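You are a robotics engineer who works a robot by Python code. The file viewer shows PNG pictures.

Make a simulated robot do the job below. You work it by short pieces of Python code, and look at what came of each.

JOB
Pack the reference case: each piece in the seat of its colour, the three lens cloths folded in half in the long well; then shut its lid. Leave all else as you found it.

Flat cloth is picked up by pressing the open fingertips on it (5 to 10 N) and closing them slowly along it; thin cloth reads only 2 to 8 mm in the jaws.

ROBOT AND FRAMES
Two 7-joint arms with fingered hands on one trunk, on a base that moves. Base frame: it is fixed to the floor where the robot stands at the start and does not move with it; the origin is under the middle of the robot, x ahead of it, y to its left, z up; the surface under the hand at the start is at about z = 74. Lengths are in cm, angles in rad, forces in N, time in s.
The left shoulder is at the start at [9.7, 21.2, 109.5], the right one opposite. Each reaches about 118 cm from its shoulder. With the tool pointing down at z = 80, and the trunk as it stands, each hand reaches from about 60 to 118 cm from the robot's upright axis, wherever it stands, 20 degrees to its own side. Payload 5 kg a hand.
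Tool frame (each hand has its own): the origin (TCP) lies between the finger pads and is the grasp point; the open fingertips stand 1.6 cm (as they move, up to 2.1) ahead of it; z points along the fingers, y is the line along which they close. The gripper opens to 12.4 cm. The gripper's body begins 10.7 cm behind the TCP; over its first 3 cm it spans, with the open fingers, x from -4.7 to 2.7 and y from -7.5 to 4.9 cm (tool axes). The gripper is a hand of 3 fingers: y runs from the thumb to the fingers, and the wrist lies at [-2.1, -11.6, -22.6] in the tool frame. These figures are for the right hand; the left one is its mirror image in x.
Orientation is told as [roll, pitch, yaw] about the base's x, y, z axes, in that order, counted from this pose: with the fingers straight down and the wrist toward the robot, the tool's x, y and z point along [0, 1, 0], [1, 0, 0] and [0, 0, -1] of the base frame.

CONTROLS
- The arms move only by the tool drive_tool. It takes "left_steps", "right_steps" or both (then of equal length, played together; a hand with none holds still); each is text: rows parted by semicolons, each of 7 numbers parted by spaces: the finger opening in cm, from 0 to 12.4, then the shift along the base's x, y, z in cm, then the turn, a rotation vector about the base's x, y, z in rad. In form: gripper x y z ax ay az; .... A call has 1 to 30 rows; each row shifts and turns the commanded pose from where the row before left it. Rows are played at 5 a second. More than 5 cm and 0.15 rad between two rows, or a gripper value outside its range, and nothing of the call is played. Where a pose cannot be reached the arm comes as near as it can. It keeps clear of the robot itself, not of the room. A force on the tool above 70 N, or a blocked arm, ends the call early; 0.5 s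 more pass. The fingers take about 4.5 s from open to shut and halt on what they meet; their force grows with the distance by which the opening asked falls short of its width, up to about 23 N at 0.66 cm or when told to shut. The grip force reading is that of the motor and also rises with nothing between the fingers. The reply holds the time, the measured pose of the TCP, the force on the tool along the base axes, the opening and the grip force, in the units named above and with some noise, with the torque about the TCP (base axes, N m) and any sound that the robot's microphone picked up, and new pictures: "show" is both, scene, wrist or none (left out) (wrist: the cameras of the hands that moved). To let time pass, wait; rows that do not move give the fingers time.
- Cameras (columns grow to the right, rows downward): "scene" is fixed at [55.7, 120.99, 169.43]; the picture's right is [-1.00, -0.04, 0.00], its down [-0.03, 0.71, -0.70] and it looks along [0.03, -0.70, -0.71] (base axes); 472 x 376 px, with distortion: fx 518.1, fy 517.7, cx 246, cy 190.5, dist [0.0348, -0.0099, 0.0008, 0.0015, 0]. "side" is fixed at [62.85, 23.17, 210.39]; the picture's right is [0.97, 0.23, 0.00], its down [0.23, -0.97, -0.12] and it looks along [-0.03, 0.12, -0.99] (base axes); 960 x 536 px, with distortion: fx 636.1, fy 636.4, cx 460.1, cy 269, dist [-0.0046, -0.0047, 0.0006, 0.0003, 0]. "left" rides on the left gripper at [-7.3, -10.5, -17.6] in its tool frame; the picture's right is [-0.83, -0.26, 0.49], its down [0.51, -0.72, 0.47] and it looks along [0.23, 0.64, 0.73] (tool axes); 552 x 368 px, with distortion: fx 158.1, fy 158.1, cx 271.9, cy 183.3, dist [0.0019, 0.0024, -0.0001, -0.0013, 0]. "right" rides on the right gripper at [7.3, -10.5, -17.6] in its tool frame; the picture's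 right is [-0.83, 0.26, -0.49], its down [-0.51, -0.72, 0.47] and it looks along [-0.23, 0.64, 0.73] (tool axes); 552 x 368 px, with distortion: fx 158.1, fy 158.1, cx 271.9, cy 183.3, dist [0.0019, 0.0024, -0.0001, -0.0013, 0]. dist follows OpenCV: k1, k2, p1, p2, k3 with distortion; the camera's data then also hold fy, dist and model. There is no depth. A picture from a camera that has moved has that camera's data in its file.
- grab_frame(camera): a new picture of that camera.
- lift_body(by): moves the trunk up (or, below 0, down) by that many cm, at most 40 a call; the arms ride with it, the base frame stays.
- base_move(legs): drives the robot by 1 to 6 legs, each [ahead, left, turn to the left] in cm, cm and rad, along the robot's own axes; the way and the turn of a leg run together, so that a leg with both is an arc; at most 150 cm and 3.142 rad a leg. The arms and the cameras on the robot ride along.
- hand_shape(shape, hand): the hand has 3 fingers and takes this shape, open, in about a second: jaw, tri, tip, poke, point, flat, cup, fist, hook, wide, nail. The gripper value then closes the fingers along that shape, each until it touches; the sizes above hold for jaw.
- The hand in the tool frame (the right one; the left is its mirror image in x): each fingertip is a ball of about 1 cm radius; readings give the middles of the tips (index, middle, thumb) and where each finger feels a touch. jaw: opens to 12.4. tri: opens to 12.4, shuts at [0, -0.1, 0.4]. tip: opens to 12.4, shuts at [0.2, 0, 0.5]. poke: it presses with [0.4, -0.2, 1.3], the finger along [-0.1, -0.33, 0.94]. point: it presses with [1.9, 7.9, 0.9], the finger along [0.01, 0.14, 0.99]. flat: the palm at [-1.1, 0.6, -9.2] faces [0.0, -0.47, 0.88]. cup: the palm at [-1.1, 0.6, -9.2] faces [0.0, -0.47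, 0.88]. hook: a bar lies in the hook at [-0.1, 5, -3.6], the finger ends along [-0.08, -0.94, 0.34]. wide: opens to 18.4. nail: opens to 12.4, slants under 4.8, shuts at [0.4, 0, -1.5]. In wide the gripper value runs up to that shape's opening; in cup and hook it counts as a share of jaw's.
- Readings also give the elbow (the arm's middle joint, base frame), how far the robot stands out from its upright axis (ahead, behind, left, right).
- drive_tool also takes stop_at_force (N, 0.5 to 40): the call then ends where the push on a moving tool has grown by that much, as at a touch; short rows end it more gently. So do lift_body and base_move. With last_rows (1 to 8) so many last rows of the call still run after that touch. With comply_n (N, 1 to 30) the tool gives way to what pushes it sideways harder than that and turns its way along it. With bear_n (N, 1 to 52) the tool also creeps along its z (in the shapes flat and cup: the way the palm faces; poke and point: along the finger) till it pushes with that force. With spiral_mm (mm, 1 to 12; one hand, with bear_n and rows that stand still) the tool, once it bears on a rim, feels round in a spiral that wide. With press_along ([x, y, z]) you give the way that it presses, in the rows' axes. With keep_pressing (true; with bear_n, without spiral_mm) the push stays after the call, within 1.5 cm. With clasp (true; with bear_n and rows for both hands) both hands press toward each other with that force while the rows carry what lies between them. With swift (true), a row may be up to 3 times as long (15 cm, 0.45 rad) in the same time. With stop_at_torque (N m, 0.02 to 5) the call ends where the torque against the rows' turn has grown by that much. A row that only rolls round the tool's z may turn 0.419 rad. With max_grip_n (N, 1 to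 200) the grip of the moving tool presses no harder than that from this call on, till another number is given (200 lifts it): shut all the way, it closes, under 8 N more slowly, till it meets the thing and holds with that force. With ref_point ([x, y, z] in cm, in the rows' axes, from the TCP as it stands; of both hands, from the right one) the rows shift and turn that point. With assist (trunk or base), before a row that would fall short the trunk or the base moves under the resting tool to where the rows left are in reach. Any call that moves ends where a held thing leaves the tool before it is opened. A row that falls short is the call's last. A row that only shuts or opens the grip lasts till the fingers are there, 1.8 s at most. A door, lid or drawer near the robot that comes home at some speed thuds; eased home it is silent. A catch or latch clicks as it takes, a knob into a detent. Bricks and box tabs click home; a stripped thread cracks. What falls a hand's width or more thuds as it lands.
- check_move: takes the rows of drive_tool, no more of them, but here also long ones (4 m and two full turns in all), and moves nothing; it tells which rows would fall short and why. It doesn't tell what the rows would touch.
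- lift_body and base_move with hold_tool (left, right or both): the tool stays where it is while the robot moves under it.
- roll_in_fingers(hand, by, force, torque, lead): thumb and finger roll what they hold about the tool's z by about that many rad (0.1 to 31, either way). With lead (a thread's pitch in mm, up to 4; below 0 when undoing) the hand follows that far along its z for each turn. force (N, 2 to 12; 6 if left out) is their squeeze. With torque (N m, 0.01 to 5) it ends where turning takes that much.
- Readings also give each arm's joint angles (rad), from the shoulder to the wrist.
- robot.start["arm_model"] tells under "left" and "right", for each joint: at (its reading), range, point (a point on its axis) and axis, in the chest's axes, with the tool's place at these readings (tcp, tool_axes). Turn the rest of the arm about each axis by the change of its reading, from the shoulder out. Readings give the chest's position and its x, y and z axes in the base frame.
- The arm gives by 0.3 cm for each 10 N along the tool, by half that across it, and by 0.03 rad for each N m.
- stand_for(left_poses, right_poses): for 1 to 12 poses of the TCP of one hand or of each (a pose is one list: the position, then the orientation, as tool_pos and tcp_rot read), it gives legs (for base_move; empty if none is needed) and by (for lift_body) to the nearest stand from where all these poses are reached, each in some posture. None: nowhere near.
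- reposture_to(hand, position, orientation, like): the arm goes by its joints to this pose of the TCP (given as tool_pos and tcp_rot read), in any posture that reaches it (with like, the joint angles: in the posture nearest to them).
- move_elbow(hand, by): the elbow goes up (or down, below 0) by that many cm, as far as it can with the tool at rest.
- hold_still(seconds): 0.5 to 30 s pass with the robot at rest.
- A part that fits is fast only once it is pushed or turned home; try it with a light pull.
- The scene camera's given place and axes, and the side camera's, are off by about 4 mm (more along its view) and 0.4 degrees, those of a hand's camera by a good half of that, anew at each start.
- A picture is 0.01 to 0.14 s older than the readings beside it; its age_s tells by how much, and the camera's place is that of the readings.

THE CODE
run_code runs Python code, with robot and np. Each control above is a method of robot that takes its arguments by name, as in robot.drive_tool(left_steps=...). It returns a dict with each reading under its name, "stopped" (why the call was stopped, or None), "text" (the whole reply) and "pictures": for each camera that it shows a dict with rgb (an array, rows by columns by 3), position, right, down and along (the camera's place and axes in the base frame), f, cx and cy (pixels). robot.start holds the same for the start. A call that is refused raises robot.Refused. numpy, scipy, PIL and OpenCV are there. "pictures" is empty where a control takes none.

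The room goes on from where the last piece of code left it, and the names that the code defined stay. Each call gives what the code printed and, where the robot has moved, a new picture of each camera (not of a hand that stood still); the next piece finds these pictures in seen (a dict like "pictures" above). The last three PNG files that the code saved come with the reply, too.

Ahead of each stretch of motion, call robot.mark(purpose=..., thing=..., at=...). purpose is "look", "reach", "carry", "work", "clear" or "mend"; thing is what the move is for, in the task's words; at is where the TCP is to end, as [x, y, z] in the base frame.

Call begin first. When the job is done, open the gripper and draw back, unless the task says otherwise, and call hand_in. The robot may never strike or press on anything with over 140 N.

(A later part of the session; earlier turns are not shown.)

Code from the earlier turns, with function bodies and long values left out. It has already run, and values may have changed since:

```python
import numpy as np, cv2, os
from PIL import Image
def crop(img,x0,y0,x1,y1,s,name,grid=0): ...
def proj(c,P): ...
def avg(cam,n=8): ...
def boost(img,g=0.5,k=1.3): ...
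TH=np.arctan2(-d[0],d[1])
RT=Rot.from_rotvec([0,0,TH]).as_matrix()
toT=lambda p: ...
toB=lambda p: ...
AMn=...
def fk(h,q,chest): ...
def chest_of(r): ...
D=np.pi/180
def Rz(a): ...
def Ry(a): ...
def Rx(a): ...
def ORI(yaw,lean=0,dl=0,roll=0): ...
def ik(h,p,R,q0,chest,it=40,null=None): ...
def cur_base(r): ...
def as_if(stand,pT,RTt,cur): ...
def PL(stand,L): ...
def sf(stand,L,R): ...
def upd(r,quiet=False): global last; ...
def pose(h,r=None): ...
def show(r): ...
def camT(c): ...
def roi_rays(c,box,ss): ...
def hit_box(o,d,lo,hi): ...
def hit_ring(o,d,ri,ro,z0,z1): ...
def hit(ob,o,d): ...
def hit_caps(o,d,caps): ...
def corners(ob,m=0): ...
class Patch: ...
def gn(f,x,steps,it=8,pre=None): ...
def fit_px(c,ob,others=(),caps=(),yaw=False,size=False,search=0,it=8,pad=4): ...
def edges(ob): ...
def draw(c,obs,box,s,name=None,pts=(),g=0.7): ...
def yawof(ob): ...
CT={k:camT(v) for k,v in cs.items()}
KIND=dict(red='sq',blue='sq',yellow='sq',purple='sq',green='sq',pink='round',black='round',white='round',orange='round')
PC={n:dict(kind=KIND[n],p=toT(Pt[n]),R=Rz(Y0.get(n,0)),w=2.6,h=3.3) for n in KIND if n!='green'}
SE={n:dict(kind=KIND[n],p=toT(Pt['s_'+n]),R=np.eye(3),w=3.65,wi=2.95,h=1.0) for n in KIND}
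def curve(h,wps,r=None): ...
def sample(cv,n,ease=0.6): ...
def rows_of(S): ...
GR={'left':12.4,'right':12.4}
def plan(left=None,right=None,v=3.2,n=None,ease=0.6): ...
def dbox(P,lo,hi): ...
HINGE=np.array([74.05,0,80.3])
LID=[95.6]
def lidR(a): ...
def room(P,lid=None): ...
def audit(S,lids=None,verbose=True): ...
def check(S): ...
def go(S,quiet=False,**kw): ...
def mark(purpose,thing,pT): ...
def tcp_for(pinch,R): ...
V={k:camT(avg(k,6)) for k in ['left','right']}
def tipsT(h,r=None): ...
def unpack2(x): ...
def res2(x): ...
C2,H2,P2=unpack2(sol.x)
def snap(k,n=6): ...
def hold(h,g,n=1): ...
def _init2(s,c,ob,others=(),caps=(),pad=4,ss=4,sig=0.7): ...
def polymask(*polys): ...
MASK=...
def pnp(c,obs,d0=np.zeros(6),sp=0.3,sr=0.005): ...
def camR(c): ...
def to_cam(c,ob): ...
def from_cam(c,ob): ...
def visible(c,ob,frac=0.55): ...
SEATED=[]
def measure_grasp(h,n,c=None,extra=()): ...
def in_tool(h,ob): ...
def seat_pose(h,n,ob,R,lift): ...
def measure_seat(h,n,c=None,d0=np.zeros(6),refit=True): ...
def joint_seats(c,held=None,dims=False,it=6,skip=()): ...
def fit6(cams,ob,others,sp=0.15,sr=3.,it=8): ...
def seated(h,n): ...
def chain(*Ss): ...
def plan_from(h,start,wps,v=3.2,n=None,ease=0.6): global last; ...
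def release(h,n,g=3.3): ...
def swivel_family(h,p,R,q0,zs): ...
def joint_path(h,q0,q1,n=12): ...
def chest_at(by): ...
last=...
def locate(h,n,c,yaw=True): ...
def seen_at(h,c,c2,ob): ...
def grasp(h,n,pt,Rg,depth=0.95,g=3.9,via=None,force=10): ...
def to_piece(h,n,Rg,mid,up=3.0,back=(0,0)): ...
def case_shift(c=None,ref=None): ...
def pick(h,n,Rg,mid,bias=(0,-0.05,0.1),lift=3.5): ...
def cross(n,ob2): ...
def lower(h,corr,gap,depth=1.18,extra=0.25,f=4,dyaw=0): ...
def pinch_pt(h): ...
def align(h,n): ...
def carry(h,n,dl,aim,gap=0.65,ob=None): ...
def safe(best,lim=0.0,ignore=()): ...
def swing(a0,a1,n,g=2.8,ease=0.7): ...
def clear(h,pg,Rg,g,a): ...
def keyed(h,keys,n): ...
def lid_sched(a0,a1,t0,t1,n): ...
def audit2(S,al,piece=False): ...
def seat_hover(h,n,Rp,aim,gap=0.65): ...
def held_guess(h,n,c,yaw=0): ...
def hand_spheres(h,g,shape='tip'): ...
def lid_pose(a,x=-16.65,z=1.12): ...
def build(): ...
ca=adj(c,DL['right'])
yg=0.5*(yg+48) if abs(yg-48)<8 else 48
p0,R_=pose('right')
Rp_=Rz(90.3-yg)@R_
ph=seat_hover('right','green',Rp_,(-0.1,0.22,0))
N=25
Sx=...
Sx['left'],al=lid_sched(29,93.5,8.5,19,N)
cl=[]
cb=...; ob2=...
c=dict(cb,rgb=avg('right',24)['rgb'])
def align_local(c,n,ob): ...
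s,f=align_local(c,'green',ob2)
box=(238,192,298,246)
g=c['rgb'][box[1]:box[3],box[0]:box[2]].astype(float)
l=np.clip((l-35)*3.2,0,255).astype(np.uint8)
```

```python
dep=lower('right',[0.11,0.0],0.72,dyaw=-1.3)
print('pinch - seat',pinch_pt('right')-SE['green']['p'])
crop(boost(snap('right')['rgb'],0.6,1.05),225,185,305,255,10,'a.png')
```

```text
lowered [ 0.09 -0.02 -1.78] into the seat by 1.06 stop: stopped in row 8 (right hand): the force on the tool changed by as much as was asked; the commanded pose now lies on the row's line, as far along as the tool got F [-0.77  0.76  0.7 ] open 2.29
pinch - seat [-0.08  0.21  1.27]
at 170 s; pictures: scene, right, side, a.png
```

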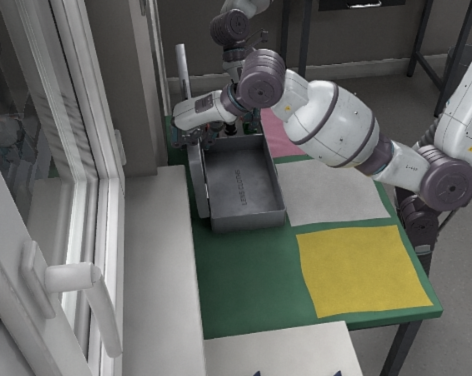

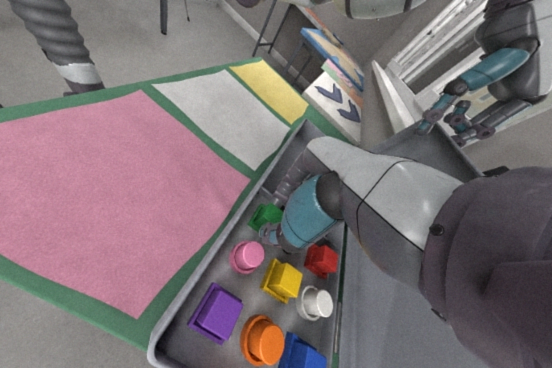

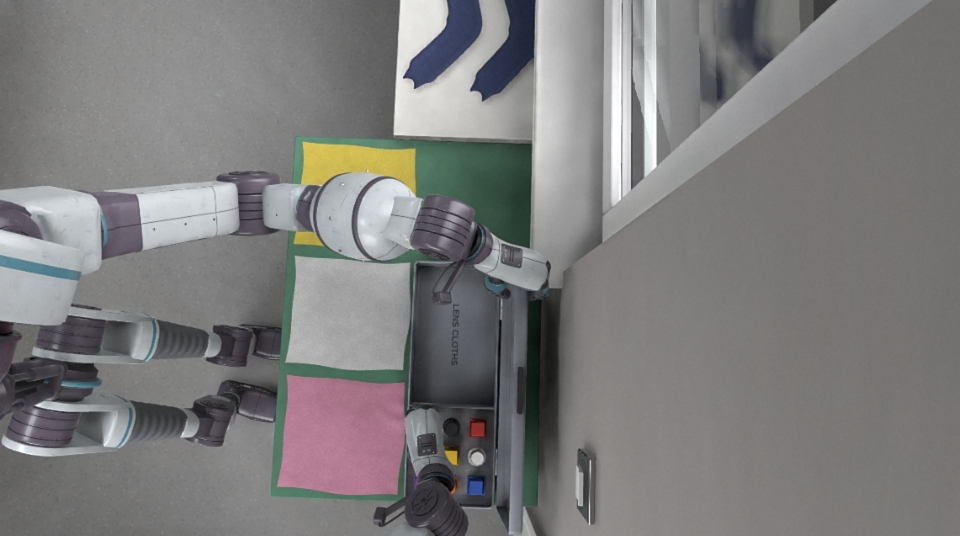

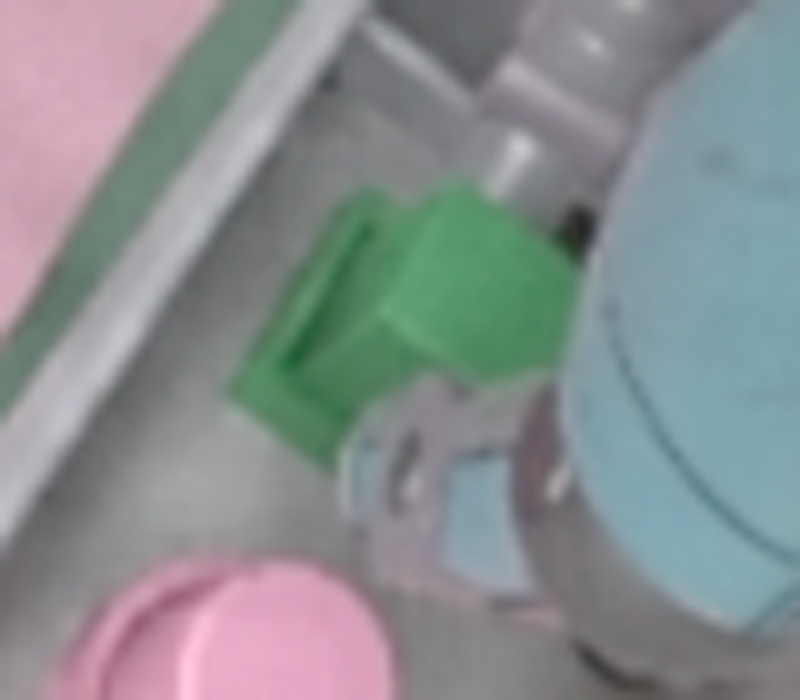

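```python
def cloth_mask(c,name):
    im=cv2.GaussianBlur(c['rgb'],(0,0),0.6).astype(float);r_,g_,b_=im[...,0],im[...,1],im[...,2]
    if name=='yellow': m=(r_-b_>45)&(r_>g_)&(g_-b_>35)
    elif name=='pink': m=(r_-g_>25)&(b_>g_+5)
    else: m=(im.min(2)>112)&(im.max(2)-im.min(2)<20)
    return m
def topview(c,u0,u1,v0,v1,z,s=10):
    U,Vv=np.meshgrid(np.arange(u0,u1,1/s),np.arange(v1,v0,-1/s));uv=proj(c,np.c_[U.ravel(),Vv.ravel(),np.full(U.size,z)]).reshape(*U.shape,2).astype(np.float32)
    return cv2.remap(c['rgb'],uv[...,0],uv[...,1],cv2.INTER_CUBIC),U,Vv
cD=snap('side',12);tv,U,Vv=topview(cD,26,58,-24,58,74.4);tv0,_,_=topview(V['side']|{k:CT['side'][k] for k in('position','right','down','along')},26,58,-24,58,74.4)
CL={}
for n,img,(a,b) in (('yellow',tv,(29,55.3)),('white',tv0,(4,29.5)),('pink',tv0,(-21.3,3.8))):
    m=cloth_mask({'rgb':img},n)&(Vv>a)&(Vv<b)&(U>28.2)&(U<56);k,lab,stt,_=cv2.connectedComponentsWithStats(m.astype(np.uint8));m=lab==1+stt[1:,4].argmax()
    print(n,'area',m.sum()/100,'centre',U[m].mean(),Vv[m].mean())
    for u in (31,36,42,48,53):
        col=m[:,int((u-26)*10)];print('   u',u,'v',Vv[:,0][col].min().round(1),Vv[:,0][col].max().round(1),end=';')
    print()
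    vs=Vv[m]
    for v in np.linspace(vs.min()+2.2,vs.max()-2.2,5):
        row=m[int((58-v)*10)];print('   v %.1f u'%v,U[0][row].min().round(1),U[0][row].max().round(1),end=';')
    print();CL[n]=m
Image.fromarray(np.concatenate([tv0,tv],1)).save('a.png')
```

```text
yellow area 175.94 centre 41.67696942139388 49.598630214845855
   u 31 v 44.3 53.7;   u 36 v 45.8 53.5;   u 42 v 47.5 53.3;   u 48 v 47.0 52.8;   u 53 v 44.9 53.1;
   v 45.4 u 30.0 54.7;   v 46.9 u 30.2 54.5;   v 48.5 u 30.2 54.4;   v 50.0 u 30.2 54.4;   v 51.6 u 30.0 54.3;
white area 569.24 centre 42.190413533834814 16.623039491250903
   u 31 v 5.8 28.4;   u 36 v 5.5 28.3;   u 42 v 4.8 28.1;   u 48 v 5.0 27.6;   u 53 v 5.2 27.9;
   v 7.0 u 29.4 54.1;   v 11.8 u 29.9 54.5;   v 16.7 u 29.8 55.0;   v 21.5 u 30.0 54.7;   v 26.4 u 29.9 54.4;
pink area 557.48 centre 42.325769534333304 -8.811742125278988
   u 31 v -19.5 3.0;   u 36 v -19.8 2.7;   u 42 v -20.5 2.5;   u 48 v -20.4 2.1;   u 53 v -20.1 2.3;
   v -18.4 u 29.6 54.1;   v -13.6 u 30.1 54.5;   v -8.8 u 30.1 55.1;   v -4.0 u 30.3 54.7;   v 0.8 u 30.2 54.5;
at 170 s; pictures: a.png
```

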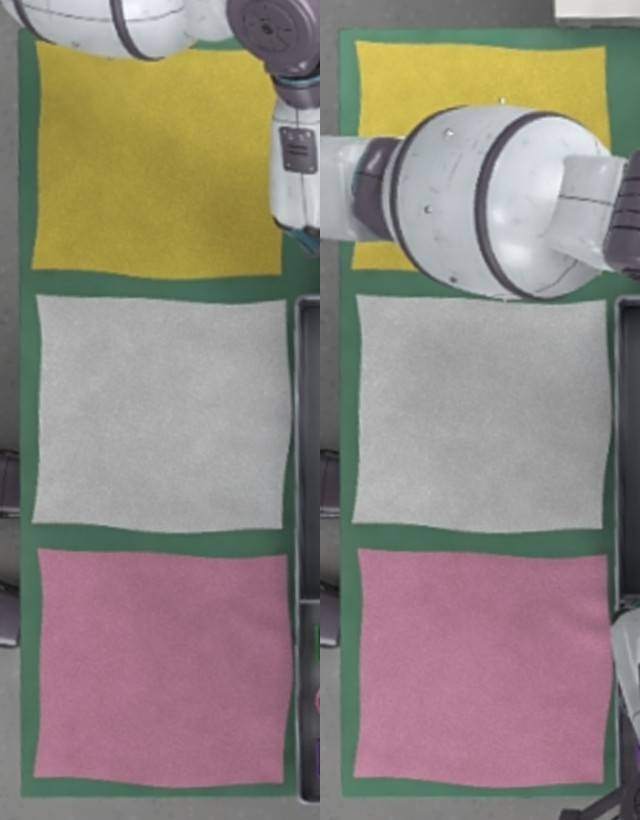

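```python
def room(P,lid=None):
    Q=(P-HINGE)@lidR(LID[0] if lid is None else lid)
    return {'wall':84.6-P[:,0],'sill':dbox(P,(78.8,22,89.8),(99,200,93.2)),'table':dbox(P,(28,-21.5,70),(84,55.5,74.2)),'nb':dbox(P,(49.7,55.9,70),(84,200,75.9)),
      'case':np.min([dbox(P,(56.3,-20.8,74),(56.7,27.6,80)),dbox(P,(73.3,-20.8,74),(73.7,27.6,80)),dbox(P,(56.3,27.2,74),(73.7,27.6,80)),dbox(P,(56.3,-20.8,74),(73.7,-1.35,79.6)),dbox(P,(58,-18.5,74),(72,-4,81.7))],0),
      'lid':np.min([dbox(Q,(-18,-20.8,1.85),(-0.2,27.6,2.25)),dbox(Q,(-18,-20.8,0),(-17.6,27.6,2.25)),dbox(Q,(-0.6,-20.8,0),(-0.2,27.6,2.25)),dbox(Q,(-18,27.2,0),(-0.2,27.6,2.25)),dbox(Q,(-18,-20.8,0),(-0.2,-20.4,2.25)),dbox(Q,(-20.1,-0.3,0.6),(-18,7.5,1.7))],0)}
PSI=8;SG={'left':1,'right':-1};HW=9.6;VW=13.0
FOLD={'white':(41.95,16.45),'pink':(42.1,-9.0),'yellow':(41.95,41.8)}
def CO(h,lean): return ORI(-SG[h]*PSI,lean)
def cloth_keys(h,n):
    u,v=FOLD[n];s=SG[h]*HW
    return [((u,v+s,80),CO(h,2),5),((u,v+s,75.8),CO(h,2),5),((u,v+s,90),CO(h,2),0),((56,VW+s,94),CO(h,10),0),((71.3,VW+s,88),CO(h,20),0),((68,VW+s,85),CO(h,20),0),((62.5,VW+s,78.2),CO(h,15),0),((62.5,VW+s,88),CO(h,10),2.5)]
def chest_for(stand):
    cb=cur_base(last);c=chest_of(last);Rc=Rz(cb[2]/D);pl_=Rc.T@(c[0]-[cb[0],cb[1],0]);Rl_=Rc.T@c[1]
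    Rs=RT@Rz(stand[2]);return toB([stand[0],stand[1],0])+Rs@pl_,Rs@Rl_
def seg_dist(a,b,c,d):
    A=a+(b-a)*np.linspace(0,1,12)[:,None];B=c+(d-c)*np.linspace(0,1,12)[:,None];return np.linalg.norm(A[:,None]-B[None],axis=2).min()
RET={'left':[((75.5,20,102),None,5),((58,9,95),CO('left',2),8)],'right':[((59.6,-5.3,86),None,3.5),((55,-17,92),CO('right',2),8)]}
for stand in [(-0.2,0,-11.3),(-8,12,0),(-13,15,0),(-18,15,0)]:
    print('stand',stand);ch=chest_for(stand);Q={}
    for h in ('left','right'):
        q=np.array(last[h+'_joint angles'])
        for p,R,g in plan(**{h:RET[h]})[h]: q,e,pts=ik(h,toB(p),RT@R,q,chest_of(last))
        Q[h]=q
    for n in ('white','pink','yellow'):
        E={}
        for h in ('left','right'):
            p,R,_,_=fk(h,Q[h],ch);L=plan_from(h,(toT(p),RT.T@R,5),cloth_keys(h,n),n=60)[h];q=Q[h];rng=AMn[h]['rng'];mm=np.full(7,9.);em=0;E[h]=[];q6=[]
            for p,R,g in L:
                q,e,pts=ik(h,toB(p),RT@R,q,ch);em=max(em,e);mm=np.minimum(mm,np.minimum(q-rng[:,0],rng[:,1]-q));E[h].append(toT(pts));q6.append(q[5])
                if abs(p[2]-75.8)<1: el=toT(pts[3])
            Q[h]=q;print('  ',n,h,'err %.1f'%em,'margins',mm,'q6 %.1f..%.1f'%(min(q6),max(q6)),'elbow at pinch',el,'min z %.0f'%min(x[3][2] for x in E[h]))
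```

```text
stand (-0.2, 0, -11.3)
   white left err 4.1 margins [0.02 0.03 1.87 0.03 2.53 0.33 0.29] q6 -1.7..-0.9 elbow at pinch [-11.64  44.94  98.49] min z 91
   white right err 0.0 margins [1.37 0.7  0.58 0.25 2.36 0.39 1.27] q6 -1.6..-1.1 elbow at pinch [ 35.12 -39.44 109.81] min z 110
   pink left err 16.4 margins [0.02 0.02 1.93 0.05 2.47 0.68 0.28] q6 -1.3..-0.9 elbow at pinch [ 50.9   38.26 140.92] min z 139
   pink right err 0.0 margins [1.45 0.7  0.56 0.08 2.51 0.57 1.35] q6 -1.4..-1.1 elbow at pinch [ 19.95 -60.62 117.77] min z 113
   yellow left err 1.9 margins [0.03 0.02 1.67 0.06 1.86 0.89 0.03] q6 -1.1..-0.7 elbow at pinch [ 28.8   62.36 141.9 ] min z 140
   yellow right err 0.0 margins [1.48 0.17 0.62 0.37 2.46 0.29 1.27] q6 -1.7..-1.1 elbow at pinch [ 36.92 -14.37 107.11] min z 107
stand (-8, 12, 0)
   white left err 0.0 margins [1.23 0.64 2.16 0.16 2.71 0.33 2.56] q6 -1.7..-0.9 elbow at pinch [-8.73 49.86 90.41] min z 90
   white right err 0.0 margins [1.37 1.07 0.63 0.19 2.36 0.63 1.3 ] q6 -1.4..-0.9 elbow at pinch [ 28.26 -37.68 115.59] min z 115
   pink left err 0.0 margins [1.4  0.38 1.83 0.3  2.53 0.35 2.41] q6 -1.7..-0.9 elbow at pinch [-1.58 33.39 87.41] min z 87
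   pink right err 0.0 margins [1.4  1.07 0.61 0.19 2.47 0.82 1.36] q6 -1.2..-0.8 elbow at pinch [ 12.16 -52.71 124.72] min z 117
   yellow left err 0.0 margins [1.07 0.62 2.14 0.22 2.18 0.52 2.61] q6 -1.5..-0.9 elbow at pinch [-14.03  59.76  96.3 ] min z 90
   yellow right err 0.0 margins [1.43 0.58 0.69 0.32 2.41 0.39 1.24] q6 -1.6..-0.9 elbow at pinch [ 35.66 -13.84 110.06] min z 110
stand (-13, 15, 0)
   white left err 0.0 margins [1.35 0.58 2.13 0.2  2.71 0.33 2.56] q6 -1.7..-0.9 elbow at pinch [-8.32 50.28 89.42] min z 89
   white right err 0.0 margins [1.37 1.06 0.66 0.28 2.36 0.76 1.36] q6 -1.2..-0.8 elbow at pinch [ 22.87 -36.24 117.33] min z 117
   pink left err 0.0 margins [1.5  0.33 1.83 0.43 2.56 0.38 2.4 ] q6 -1.6..-0.9 elbow at pinch [-1.67 33.54 88.1 ] min z 88
   pink right err 0.0 margins [1.36 1.06 0.63 0.31 2.36 0.94 1.41] q6 -1.1..-0.7 elbow at pinch [  8.08 -49.45 125.17] min z 118
   yellow left err 0.0 margins [1.21 0.57 2.11 0.31 2.25 0.53 2.6 ] q6 -1.5..-0.9 elbow at pinch [-13.72  61.37  94.56] min z 91
   yellow right err 0.0 margins [1.4  0.63 0.7  0.41 2.38 0.5  1.29] q6 -1.5..-0.8 elbow at pinch [ 31.37 -13.62 111.96] min z 112
stand (-18, 15, 0)
   white left err 0.0 margins [1.45 0.55 2.13 0.2  2.71 0.33 2.56] q6 -1.7..-0.9 elbow at pinch [-8.76 49.19 89.51] min z 89
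   white right err 0.0 margins [1.36 1.   0.68 0.34 2.36 0.83 1.41] q6 -1.2..-0.7 elbow at pinch [ 19.26 -35.07 118.  ] min z 118
   pink left err 0.0 margins [1.58 0.32 1.87 0.55 2.6  0.42 2.42] q6 -1.6..-0.9 elbow at pinch [-2.8  32.57 89.03] min z 89
   pink right err 0.0 margins [1.33 1.   0.65 0.42 2.28 1.01 1.46] q6 -1.0..-0.6 elbow at pinch [  5.84 -48.06 124.6 ] min z 118
   yellow left err 0.0 margins [1.33 0.55 2.11 0.43 2.26 0.56 2.64] q6 -1.4..-0.9 elbow at pinch [-13.77  60.62  93.97] min z 92
   yellow right err 0.0 margins [1.37 0.62 0.72 0.52 2.33 0.6  1.33] q6 -1.4..-0.7 elbow at pinch [ 27.2  -13.07 113.33] min z 113
at 170 s; pictures: none, as the robot has not moved
```

```python
release('right','green')
pl,Rl=lid_pose(95.0);ph,_=lid_pose(95.0,-21.3);pr,Rr=pose('right');N=17
Sx={'left':keyed('left',[(2,pl,Rl,3.4),(3,pl,Rl,4.0),(7,ph,Rl,4.2),(10,(71.5,17.5,103),ORI(-5,4,0,-11),5),(N,(60,8,96),Rz(-11.3)@CO('left',2),8)],N),
    'right':keyed('right',[(3,pr+[0,0,3.6],None,3.5),(8,(58,-10,89),ORI(62,2),4.5),(N,(54.3,-17,91),Rz(-11.3)@CO('right',2),8)],N)}
b=audit(Sx,[94.5]+[95.6]*N);print([rows_of(L)[1] for L in Sx.values()]);ck=check(Sx)
if ck['text'].startswith('every row') and all(rows_of(L)[1] for L in Sx.values()):
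    mark('clear','lid',Sx['left'][-1][0]);r=go(Sx);LID[0]=95.6
    cD=snap('side',12);draw(cD,[PC[m] for m in SEATED],(395,395,535,536),7,'a.png')
```

```text
left 17 rows; ik err 0.00 end q [ 0.39  0.41 -0.2   2.26  0.33 -1.62  0.29] end elbow [20.82 36.42 92.34] min elbow z 92 {'wall': (2.2, 7, 17), 'sill': (3.2, 3, 13), 'lid': (0.0, 0, 13)}
right 17 rows; ik err 0.00 end q [ 1.51  0.78 -1.8   2.19  0.45 -1.27  1.53] end elbow [ 26.82 -58.53 124.09] min elbow z 124 {'table': (5.7, 0, 13), 'case': (-1.7, 0, 10)}
[np.True_, np.False_]
check: every row is in reach
left fingertips at the last pose, as now bent (base frame): [[59.7, 18.9, 95.5], [57.0, 20.7, 101.5], [54.9, 19.7, 95.5]]
right fingertips at the last pose, as now bent (base frame): [[59.1, -5.9, 90.5], [56.2, -7.5, 97.2], [53.8, -6.7, 90.4]]
at 171 s; pictures: scene, right, side
```

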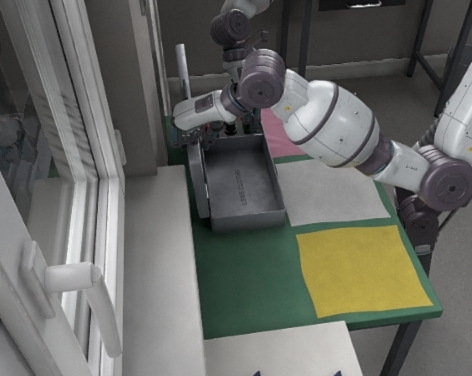

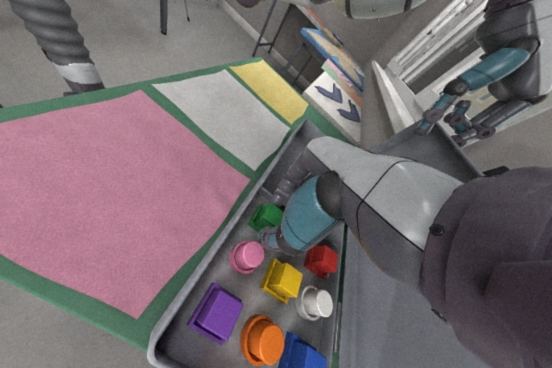

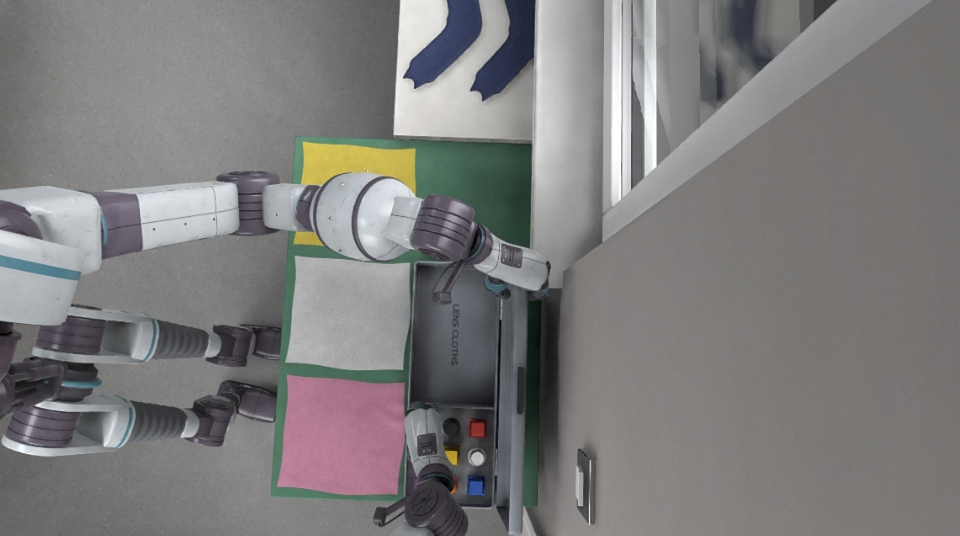

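```python
pr,Rr=pose('right');N=20
Sx={'left':keyed('left',[(2,pl,Rl,3.4),(3,pl,Rl,4.0),(7,ph,Rl,4.2),(11,(71.5,17.5,103),ORI(-5,4,0,-11),5),(N,(60,8,96),Rz(-11.3)@CO('left',2),8)],N),
    'right':keyed('right',[(3,pr+[0,0,3.6],None,3.5),(6,(59,-7.5,87.5),ORI(84,2),4),(17,(54.8,-16,90.7),ORI(9,2),7),(N,(54.3,-17,91),Rz(-11.3)@CO('right',2),8)],N)}
b=audit(Sx,[94.5]+[95.6]*N);print([rows_of(L)[1] for L in Sx.values()]);ck=check(Sx)
if ck['text'].startswith('every row') and all(rows_of(L)[1] for L in Sx.values()):
    mark('clear','lid',Sx['left'][-1][0]);r=go(Sx);LID[0]=95.6
    cD=snap('side',12);draw(cD,[PC[m] for m in SEATED],(395,395,535,536),7,'a.png')
```

```text
left 20 rows; ik err 0.00 end q [ 0.39  0.41 -0.2   2.26  0.33 -1.62  0.29] end elbow [20.83 36.43 92.35] min elbow z 92 {'wall': (2.2, 7, 17), 'sill': (3.2, 3, 13), 'lid': (0.0, 0, 13)}
right 20 rows; ik err 0.00 end q [ 1.51  0.78 -1.79  2.19  0.45 -1.27  1.53] end elbow [ 26.79 -58.53 124.02] min elbow z 124 {'table': (5.7, 0, 13), 'case': (-1.7, 0, 10)}
[np.True_, np.True_]
check: every row is in reach
left fingertips at the last pose, as now bent (base frame): [[59.8, 18.9, 95.6], [57.0, 20.7, 101.6], [54.9, 19.7, 95.5]]
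right fingertips at the last pose, as now bent (base frame): [[59.1, -5.8, 90.5], [56.2, -7.5, 97.2], [53.8, -6.7, 90.5]]
t 176.0 stopped: None chest [0.82, -0.01, 135.72]
  left T [60.01  7.99 96.  ] z [ 0.03 -0.01 -1.  ] y [ 0.94 -0.33  0.03] F [-0.1, 0.0, -0.3] open 7.84 grip 0.2 elbowT [20.88 36.58 92.41] q [0.396, 0.417, -0.197, 2.255, 0.337, -1.618, 0.302]
  right T [ 54.27 -16.97  90.96] z [ 0.03 -0.   -1.  ] y [ 1.   -0.06  0.03] F [-0.8, 0.6, 0.1] open 8.11 grip 0.2 elbowT [ 26.03 -58.67 122.71] q [1.464, 0.787, -1.74, 2.189, 0.443, -1.276, 1.496]
  extra {"left joints allow a turn about the tool's z of": [4.014, -1.396], "right joints allow a turn about the tool's z of": [1.571, -1.047], 'stops so far': 1}
at 176 s; pictures: scene, right, left, side, a.png
```

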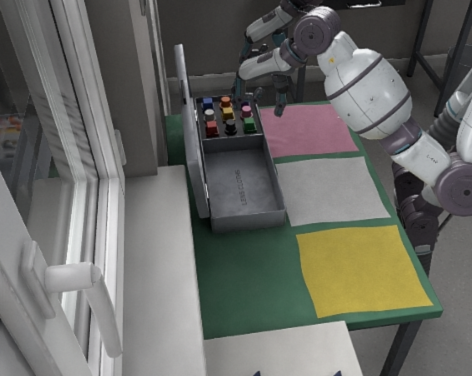

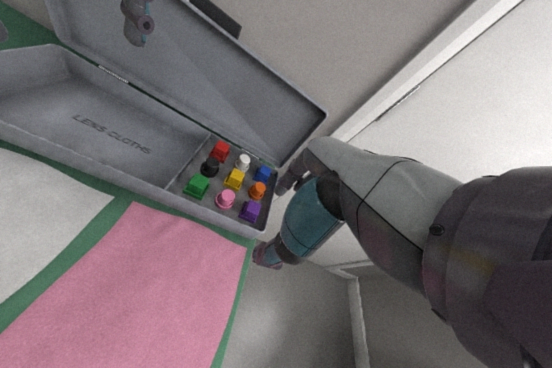

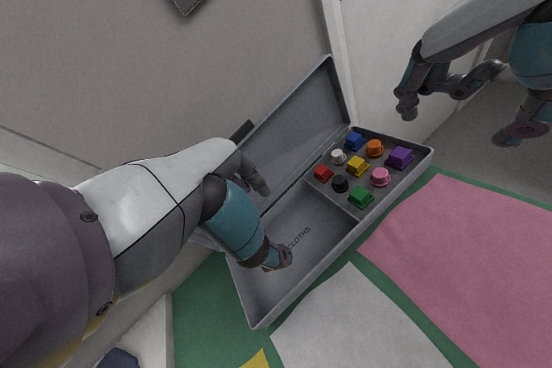

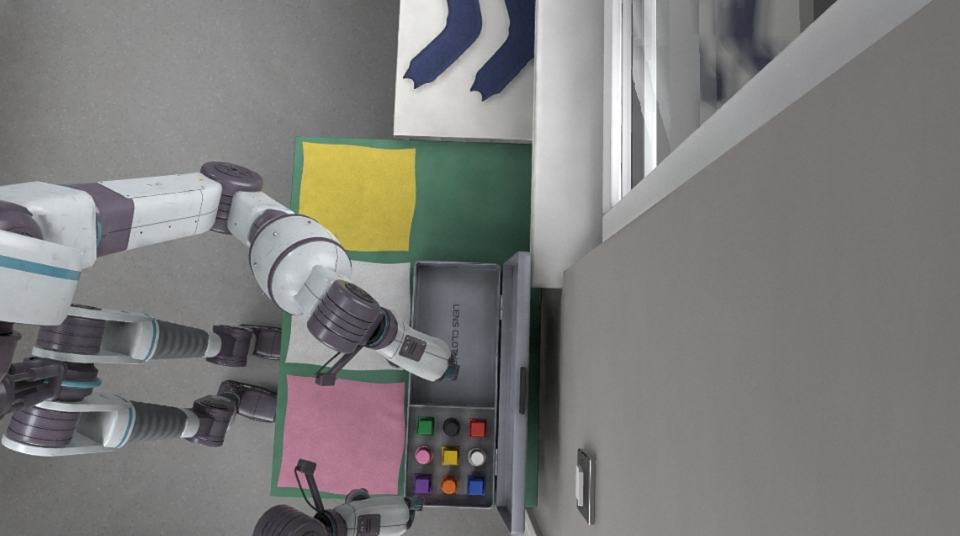

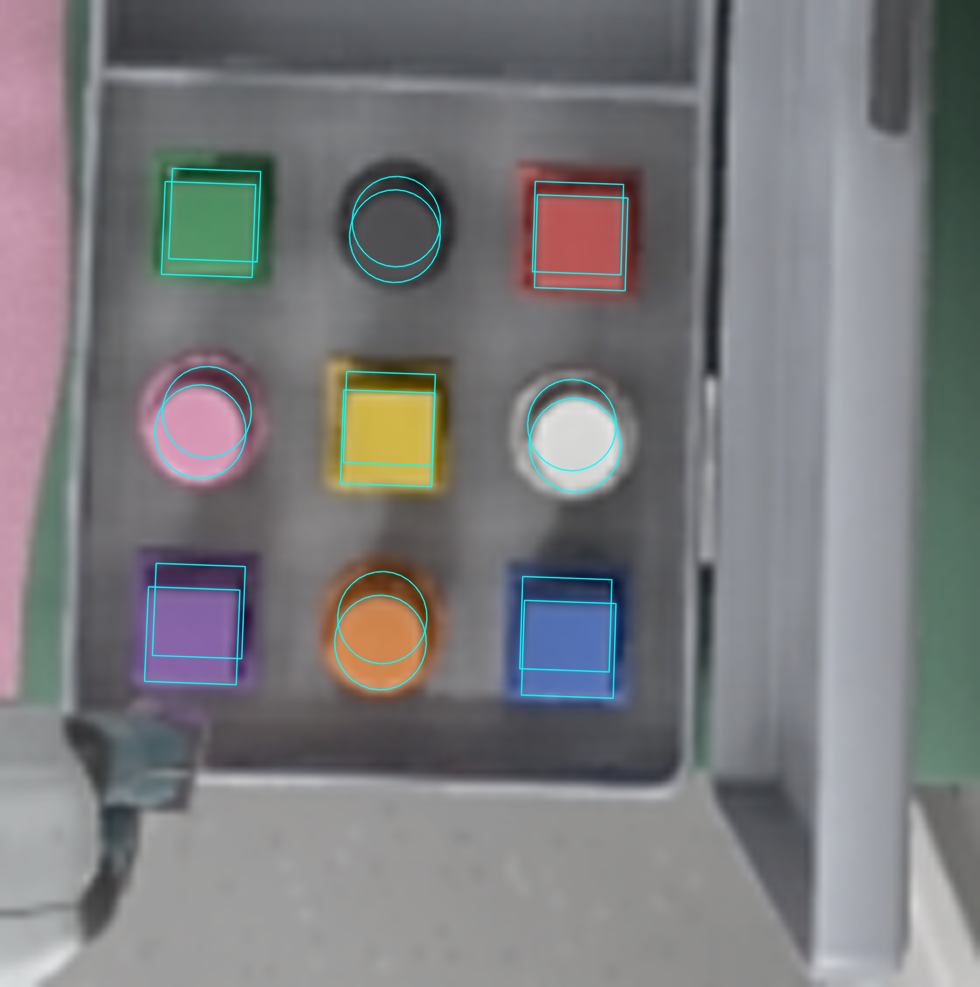

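```python
cb_=cur_base(last);tgt=toB([-14,15,0]);turn=TH-cb_[2]
d=Rz(-(cb_[2]+turn/2)/D)@(tgt-[cb_[0],cb_[1],0]);print(d,turn)
mark('reach','white lens cloth',(42,16.45,75.8))
for h in ('left','right'): upd(robot.hand_shape(shape='jaw',hand=h),True);GR[h]=12.4
r=upd(robot.base_move(legs=[[float(d[0]),float(d[1]),float(turn)]]));b=cur_base(last);print(toT([b[0],b[1],0]),b[2]-TH)
for k in ('side','scene'): pass
cD=snap('side');draw(cD,[],(220,120,560,460),3,'a.png',np.r_[tipsT('left'),tipsT('right')])
cS=snap('scene');draw(cS,[],(200,40,440,280),4,'b.png',np.r_[tipsT('left'),tipsT('right')])
```

```text
[-15.2   13.57   0.  ] 0.1975917566803626
t 180.2 stopped: None chest [-15.51, 12.12, 135.73]
  left T [43.52 34.55 95.96] z [ 0.03 -0.   -1.  ] y [ 0.99 -0.14  0.03] F [0.1, -0.3, 0.4] open 11.8 grip 0.1 elbowT [-0.5  54.91 92.38] q [0.396, 0.417, -0.197, 2.255, 0.337, -1.616, 0.302]
  right T [42.82  8.93 90.93] z [ 0.03  0.   -1.  ] y [0.99 0.14 0.03] F [-1.2, -0.1, 0.0] open 11.73 grip 0.0 elbowT [ 23.37 -37.48 122.71] q [1.464, 0.787, -1.74, 2.189, 0.443, -1.278, 1.496]
  extra {'stops so far': 1}
[-13.91  14.95   0.  ] 0.00940824331963741
at 181 s; pictures: scene, right, left, side, a.png, b.png
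```

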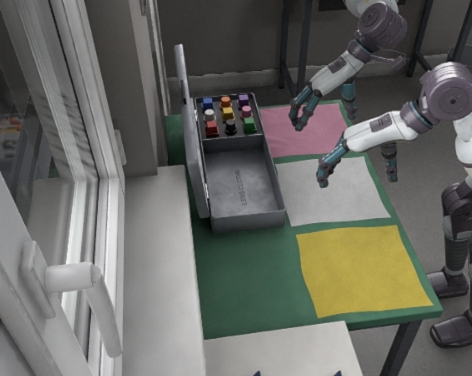

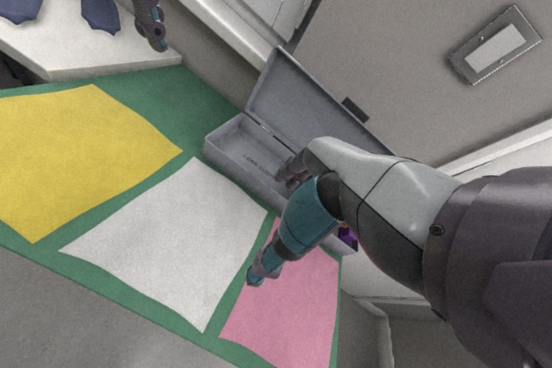

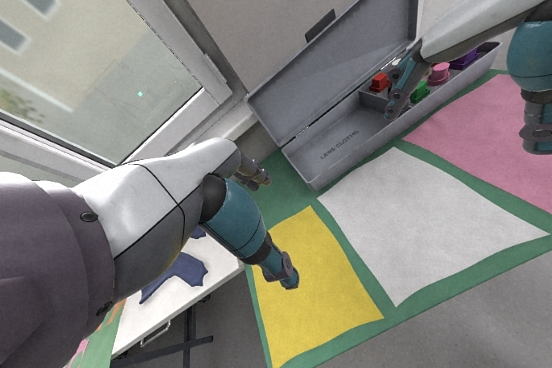

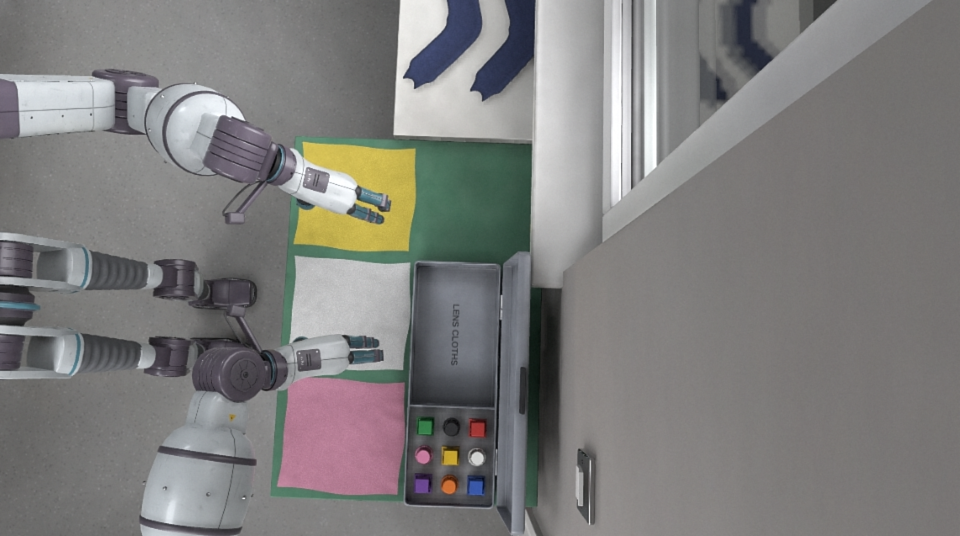

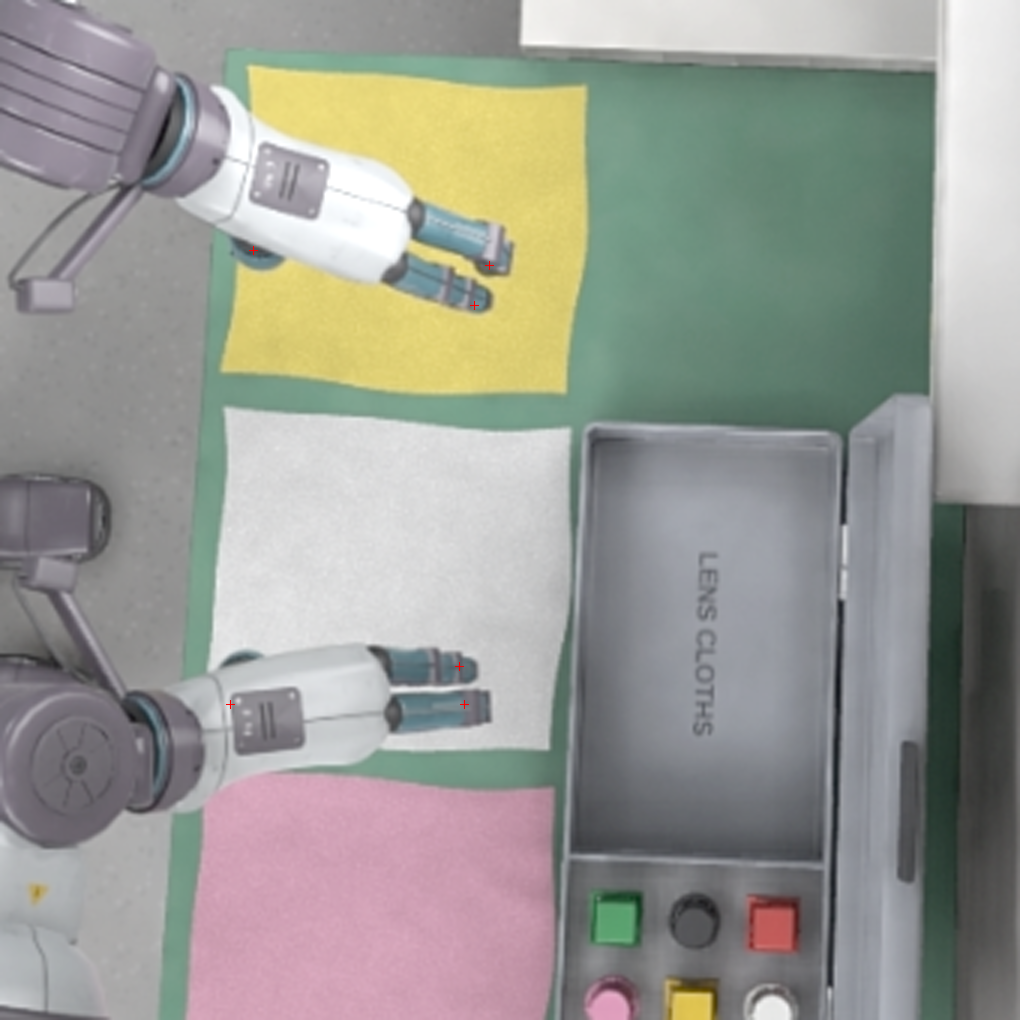

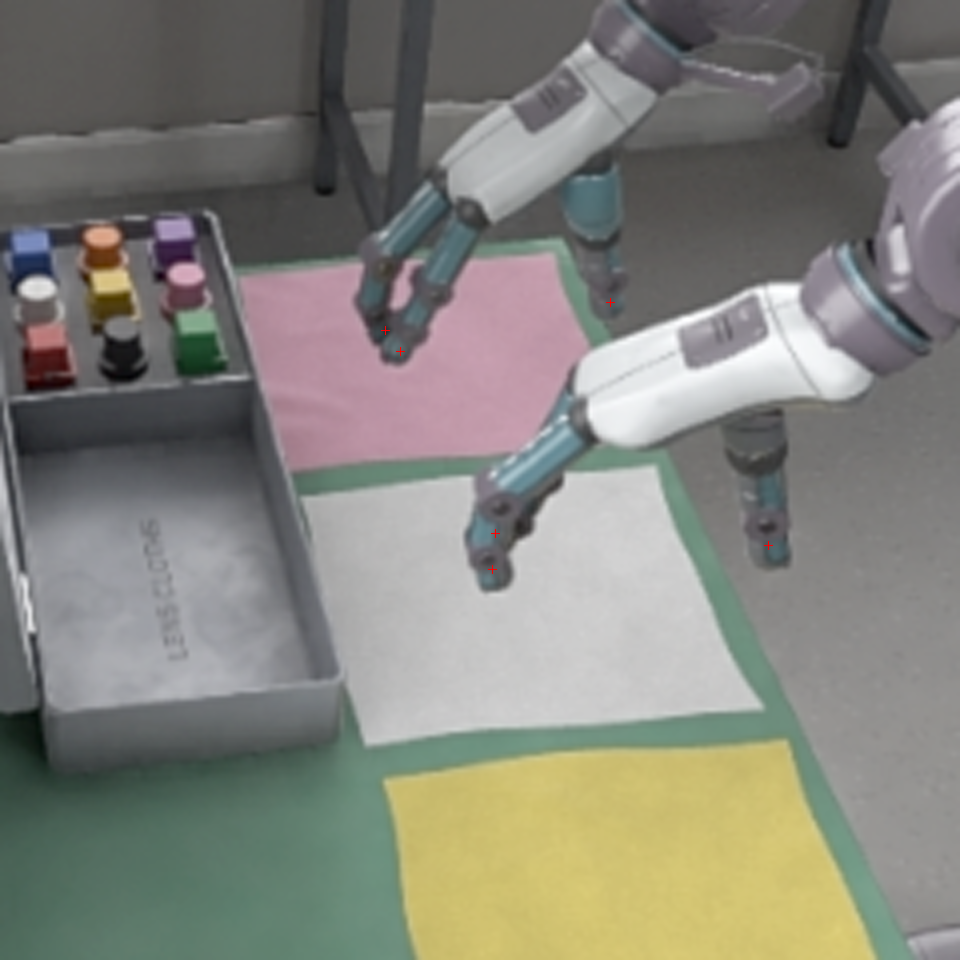

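```python
CP={'white':{'left':(42.15,26.1),'right':(41.75,6.8)},'pink':{'left':(42.35,0.6),'right':(41.85,-18.6)},'yellow':{'left':(42.1,51.3),'right':(41.7,32.2)}}
HB={'left':np.array([0,-0.1,0]),'right':np.array([0,0.25,0])}
def cp(n,h,z): return np.r_[CP[n][h],z]+HB[h]
Sx=plan(**{h:[(cp('white',h,81),CO(h,2),5.4),(cp('white',h,76.9),CO(h,2),5.2)] for h in SG},v=1.7,ease=0.8)
b=audit(Sx);ck=check(Sx)
if safe(b) and ck['text'].startswith('every row'):
    r=go(Sx);print(r['left_fingertips'],r['right_fingertips'])
    CORN=np.array([P2[k] for k in ('wcA','wcC','pcA','ycC','ycB','ycA','pcD','pcC')]+[P2['cNL']])
    draw(snap('left'),[],(180,60,552,368),3,'a.png',CORN);draw(snap('right'),[],(0,60,372,368),3,'b.png',CORN)
    draw(snap('side'),[],(250,220,450,400),5,'c.png',np.r_[tipsT('left'),tipsT('right')])
```

```text
left 13 rows; ik err 0.00 end q [ 0.22  0.31 -0.4   2.02  0.06 -1.23  0.36] end elbow [-8.23 49.52 89.31] min elbow z 89 {'table': (1.2, 13, 10)}
right 13 rows; ik err 0.00 end q [ 1.28  0.76 -1.82  2.02  0.2  -1.13  1.58] end elbow [ 21.05 -36.61 116.12] min elbow z 116 {'table': (1.2, 13, 10)}
check: every row is in reach
left fingertips at the last pose, as now bent (base frame): [[43.2, 33.1, 76.6], [43.5, 35.6, 76.7], [29.2, 33.2, 76.4]]
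right fingertips at the last pose, as now bent (base frame): [[46.1, 18.0, 76.8], [46.9, 15.9, 76.7], [32.7, 12.5, 76.4]]
t 186.3 stopped: None chest [-15.54, 12.1, 135.75]
  left T [42.09 25.98 76.9 ] z [ 0.03 -0.   -1.  ] y [ 0.99 -0.14  0.03] F [0.0, 0.0, 0.3] open 5.21 grip 0.1 elbowT [-8.29 49.42 89.32] q [0.222, 0.311, -0.393, 2.014, 0.059, -1.234, 0.367]
  right T [41.69  7.03 76.93] z [ 0.04  0.   -1.  ] y [0.99 0.14 0.04] F [-0.5, 0.6, 0.3] open 5.23 grip 0.0 elbowT [ 20.96 -36.6  116.1 ] q [1.281, 0.763, -1.826, 2.016, 0.195, -1.127, 1.578]
  extra {"left joints allow a turn about the tool's z of": [4.189, -1.047], "right joints allow a turn about the tool's z of": [1.745, -1.222], 'stops so far': 1}
[[-0.75, 3.45, 0.54], [1.51, 3.65, 0.43], [-0.04, -3.66, 0.41]] [[0.79, 3.59, 0.52], [-1.6, 3.54, 0.47], [-0.02, -3.73, 0.31]]
at 186 s; pictures: scene, right, left, side, a.png, b.png, c.png
```

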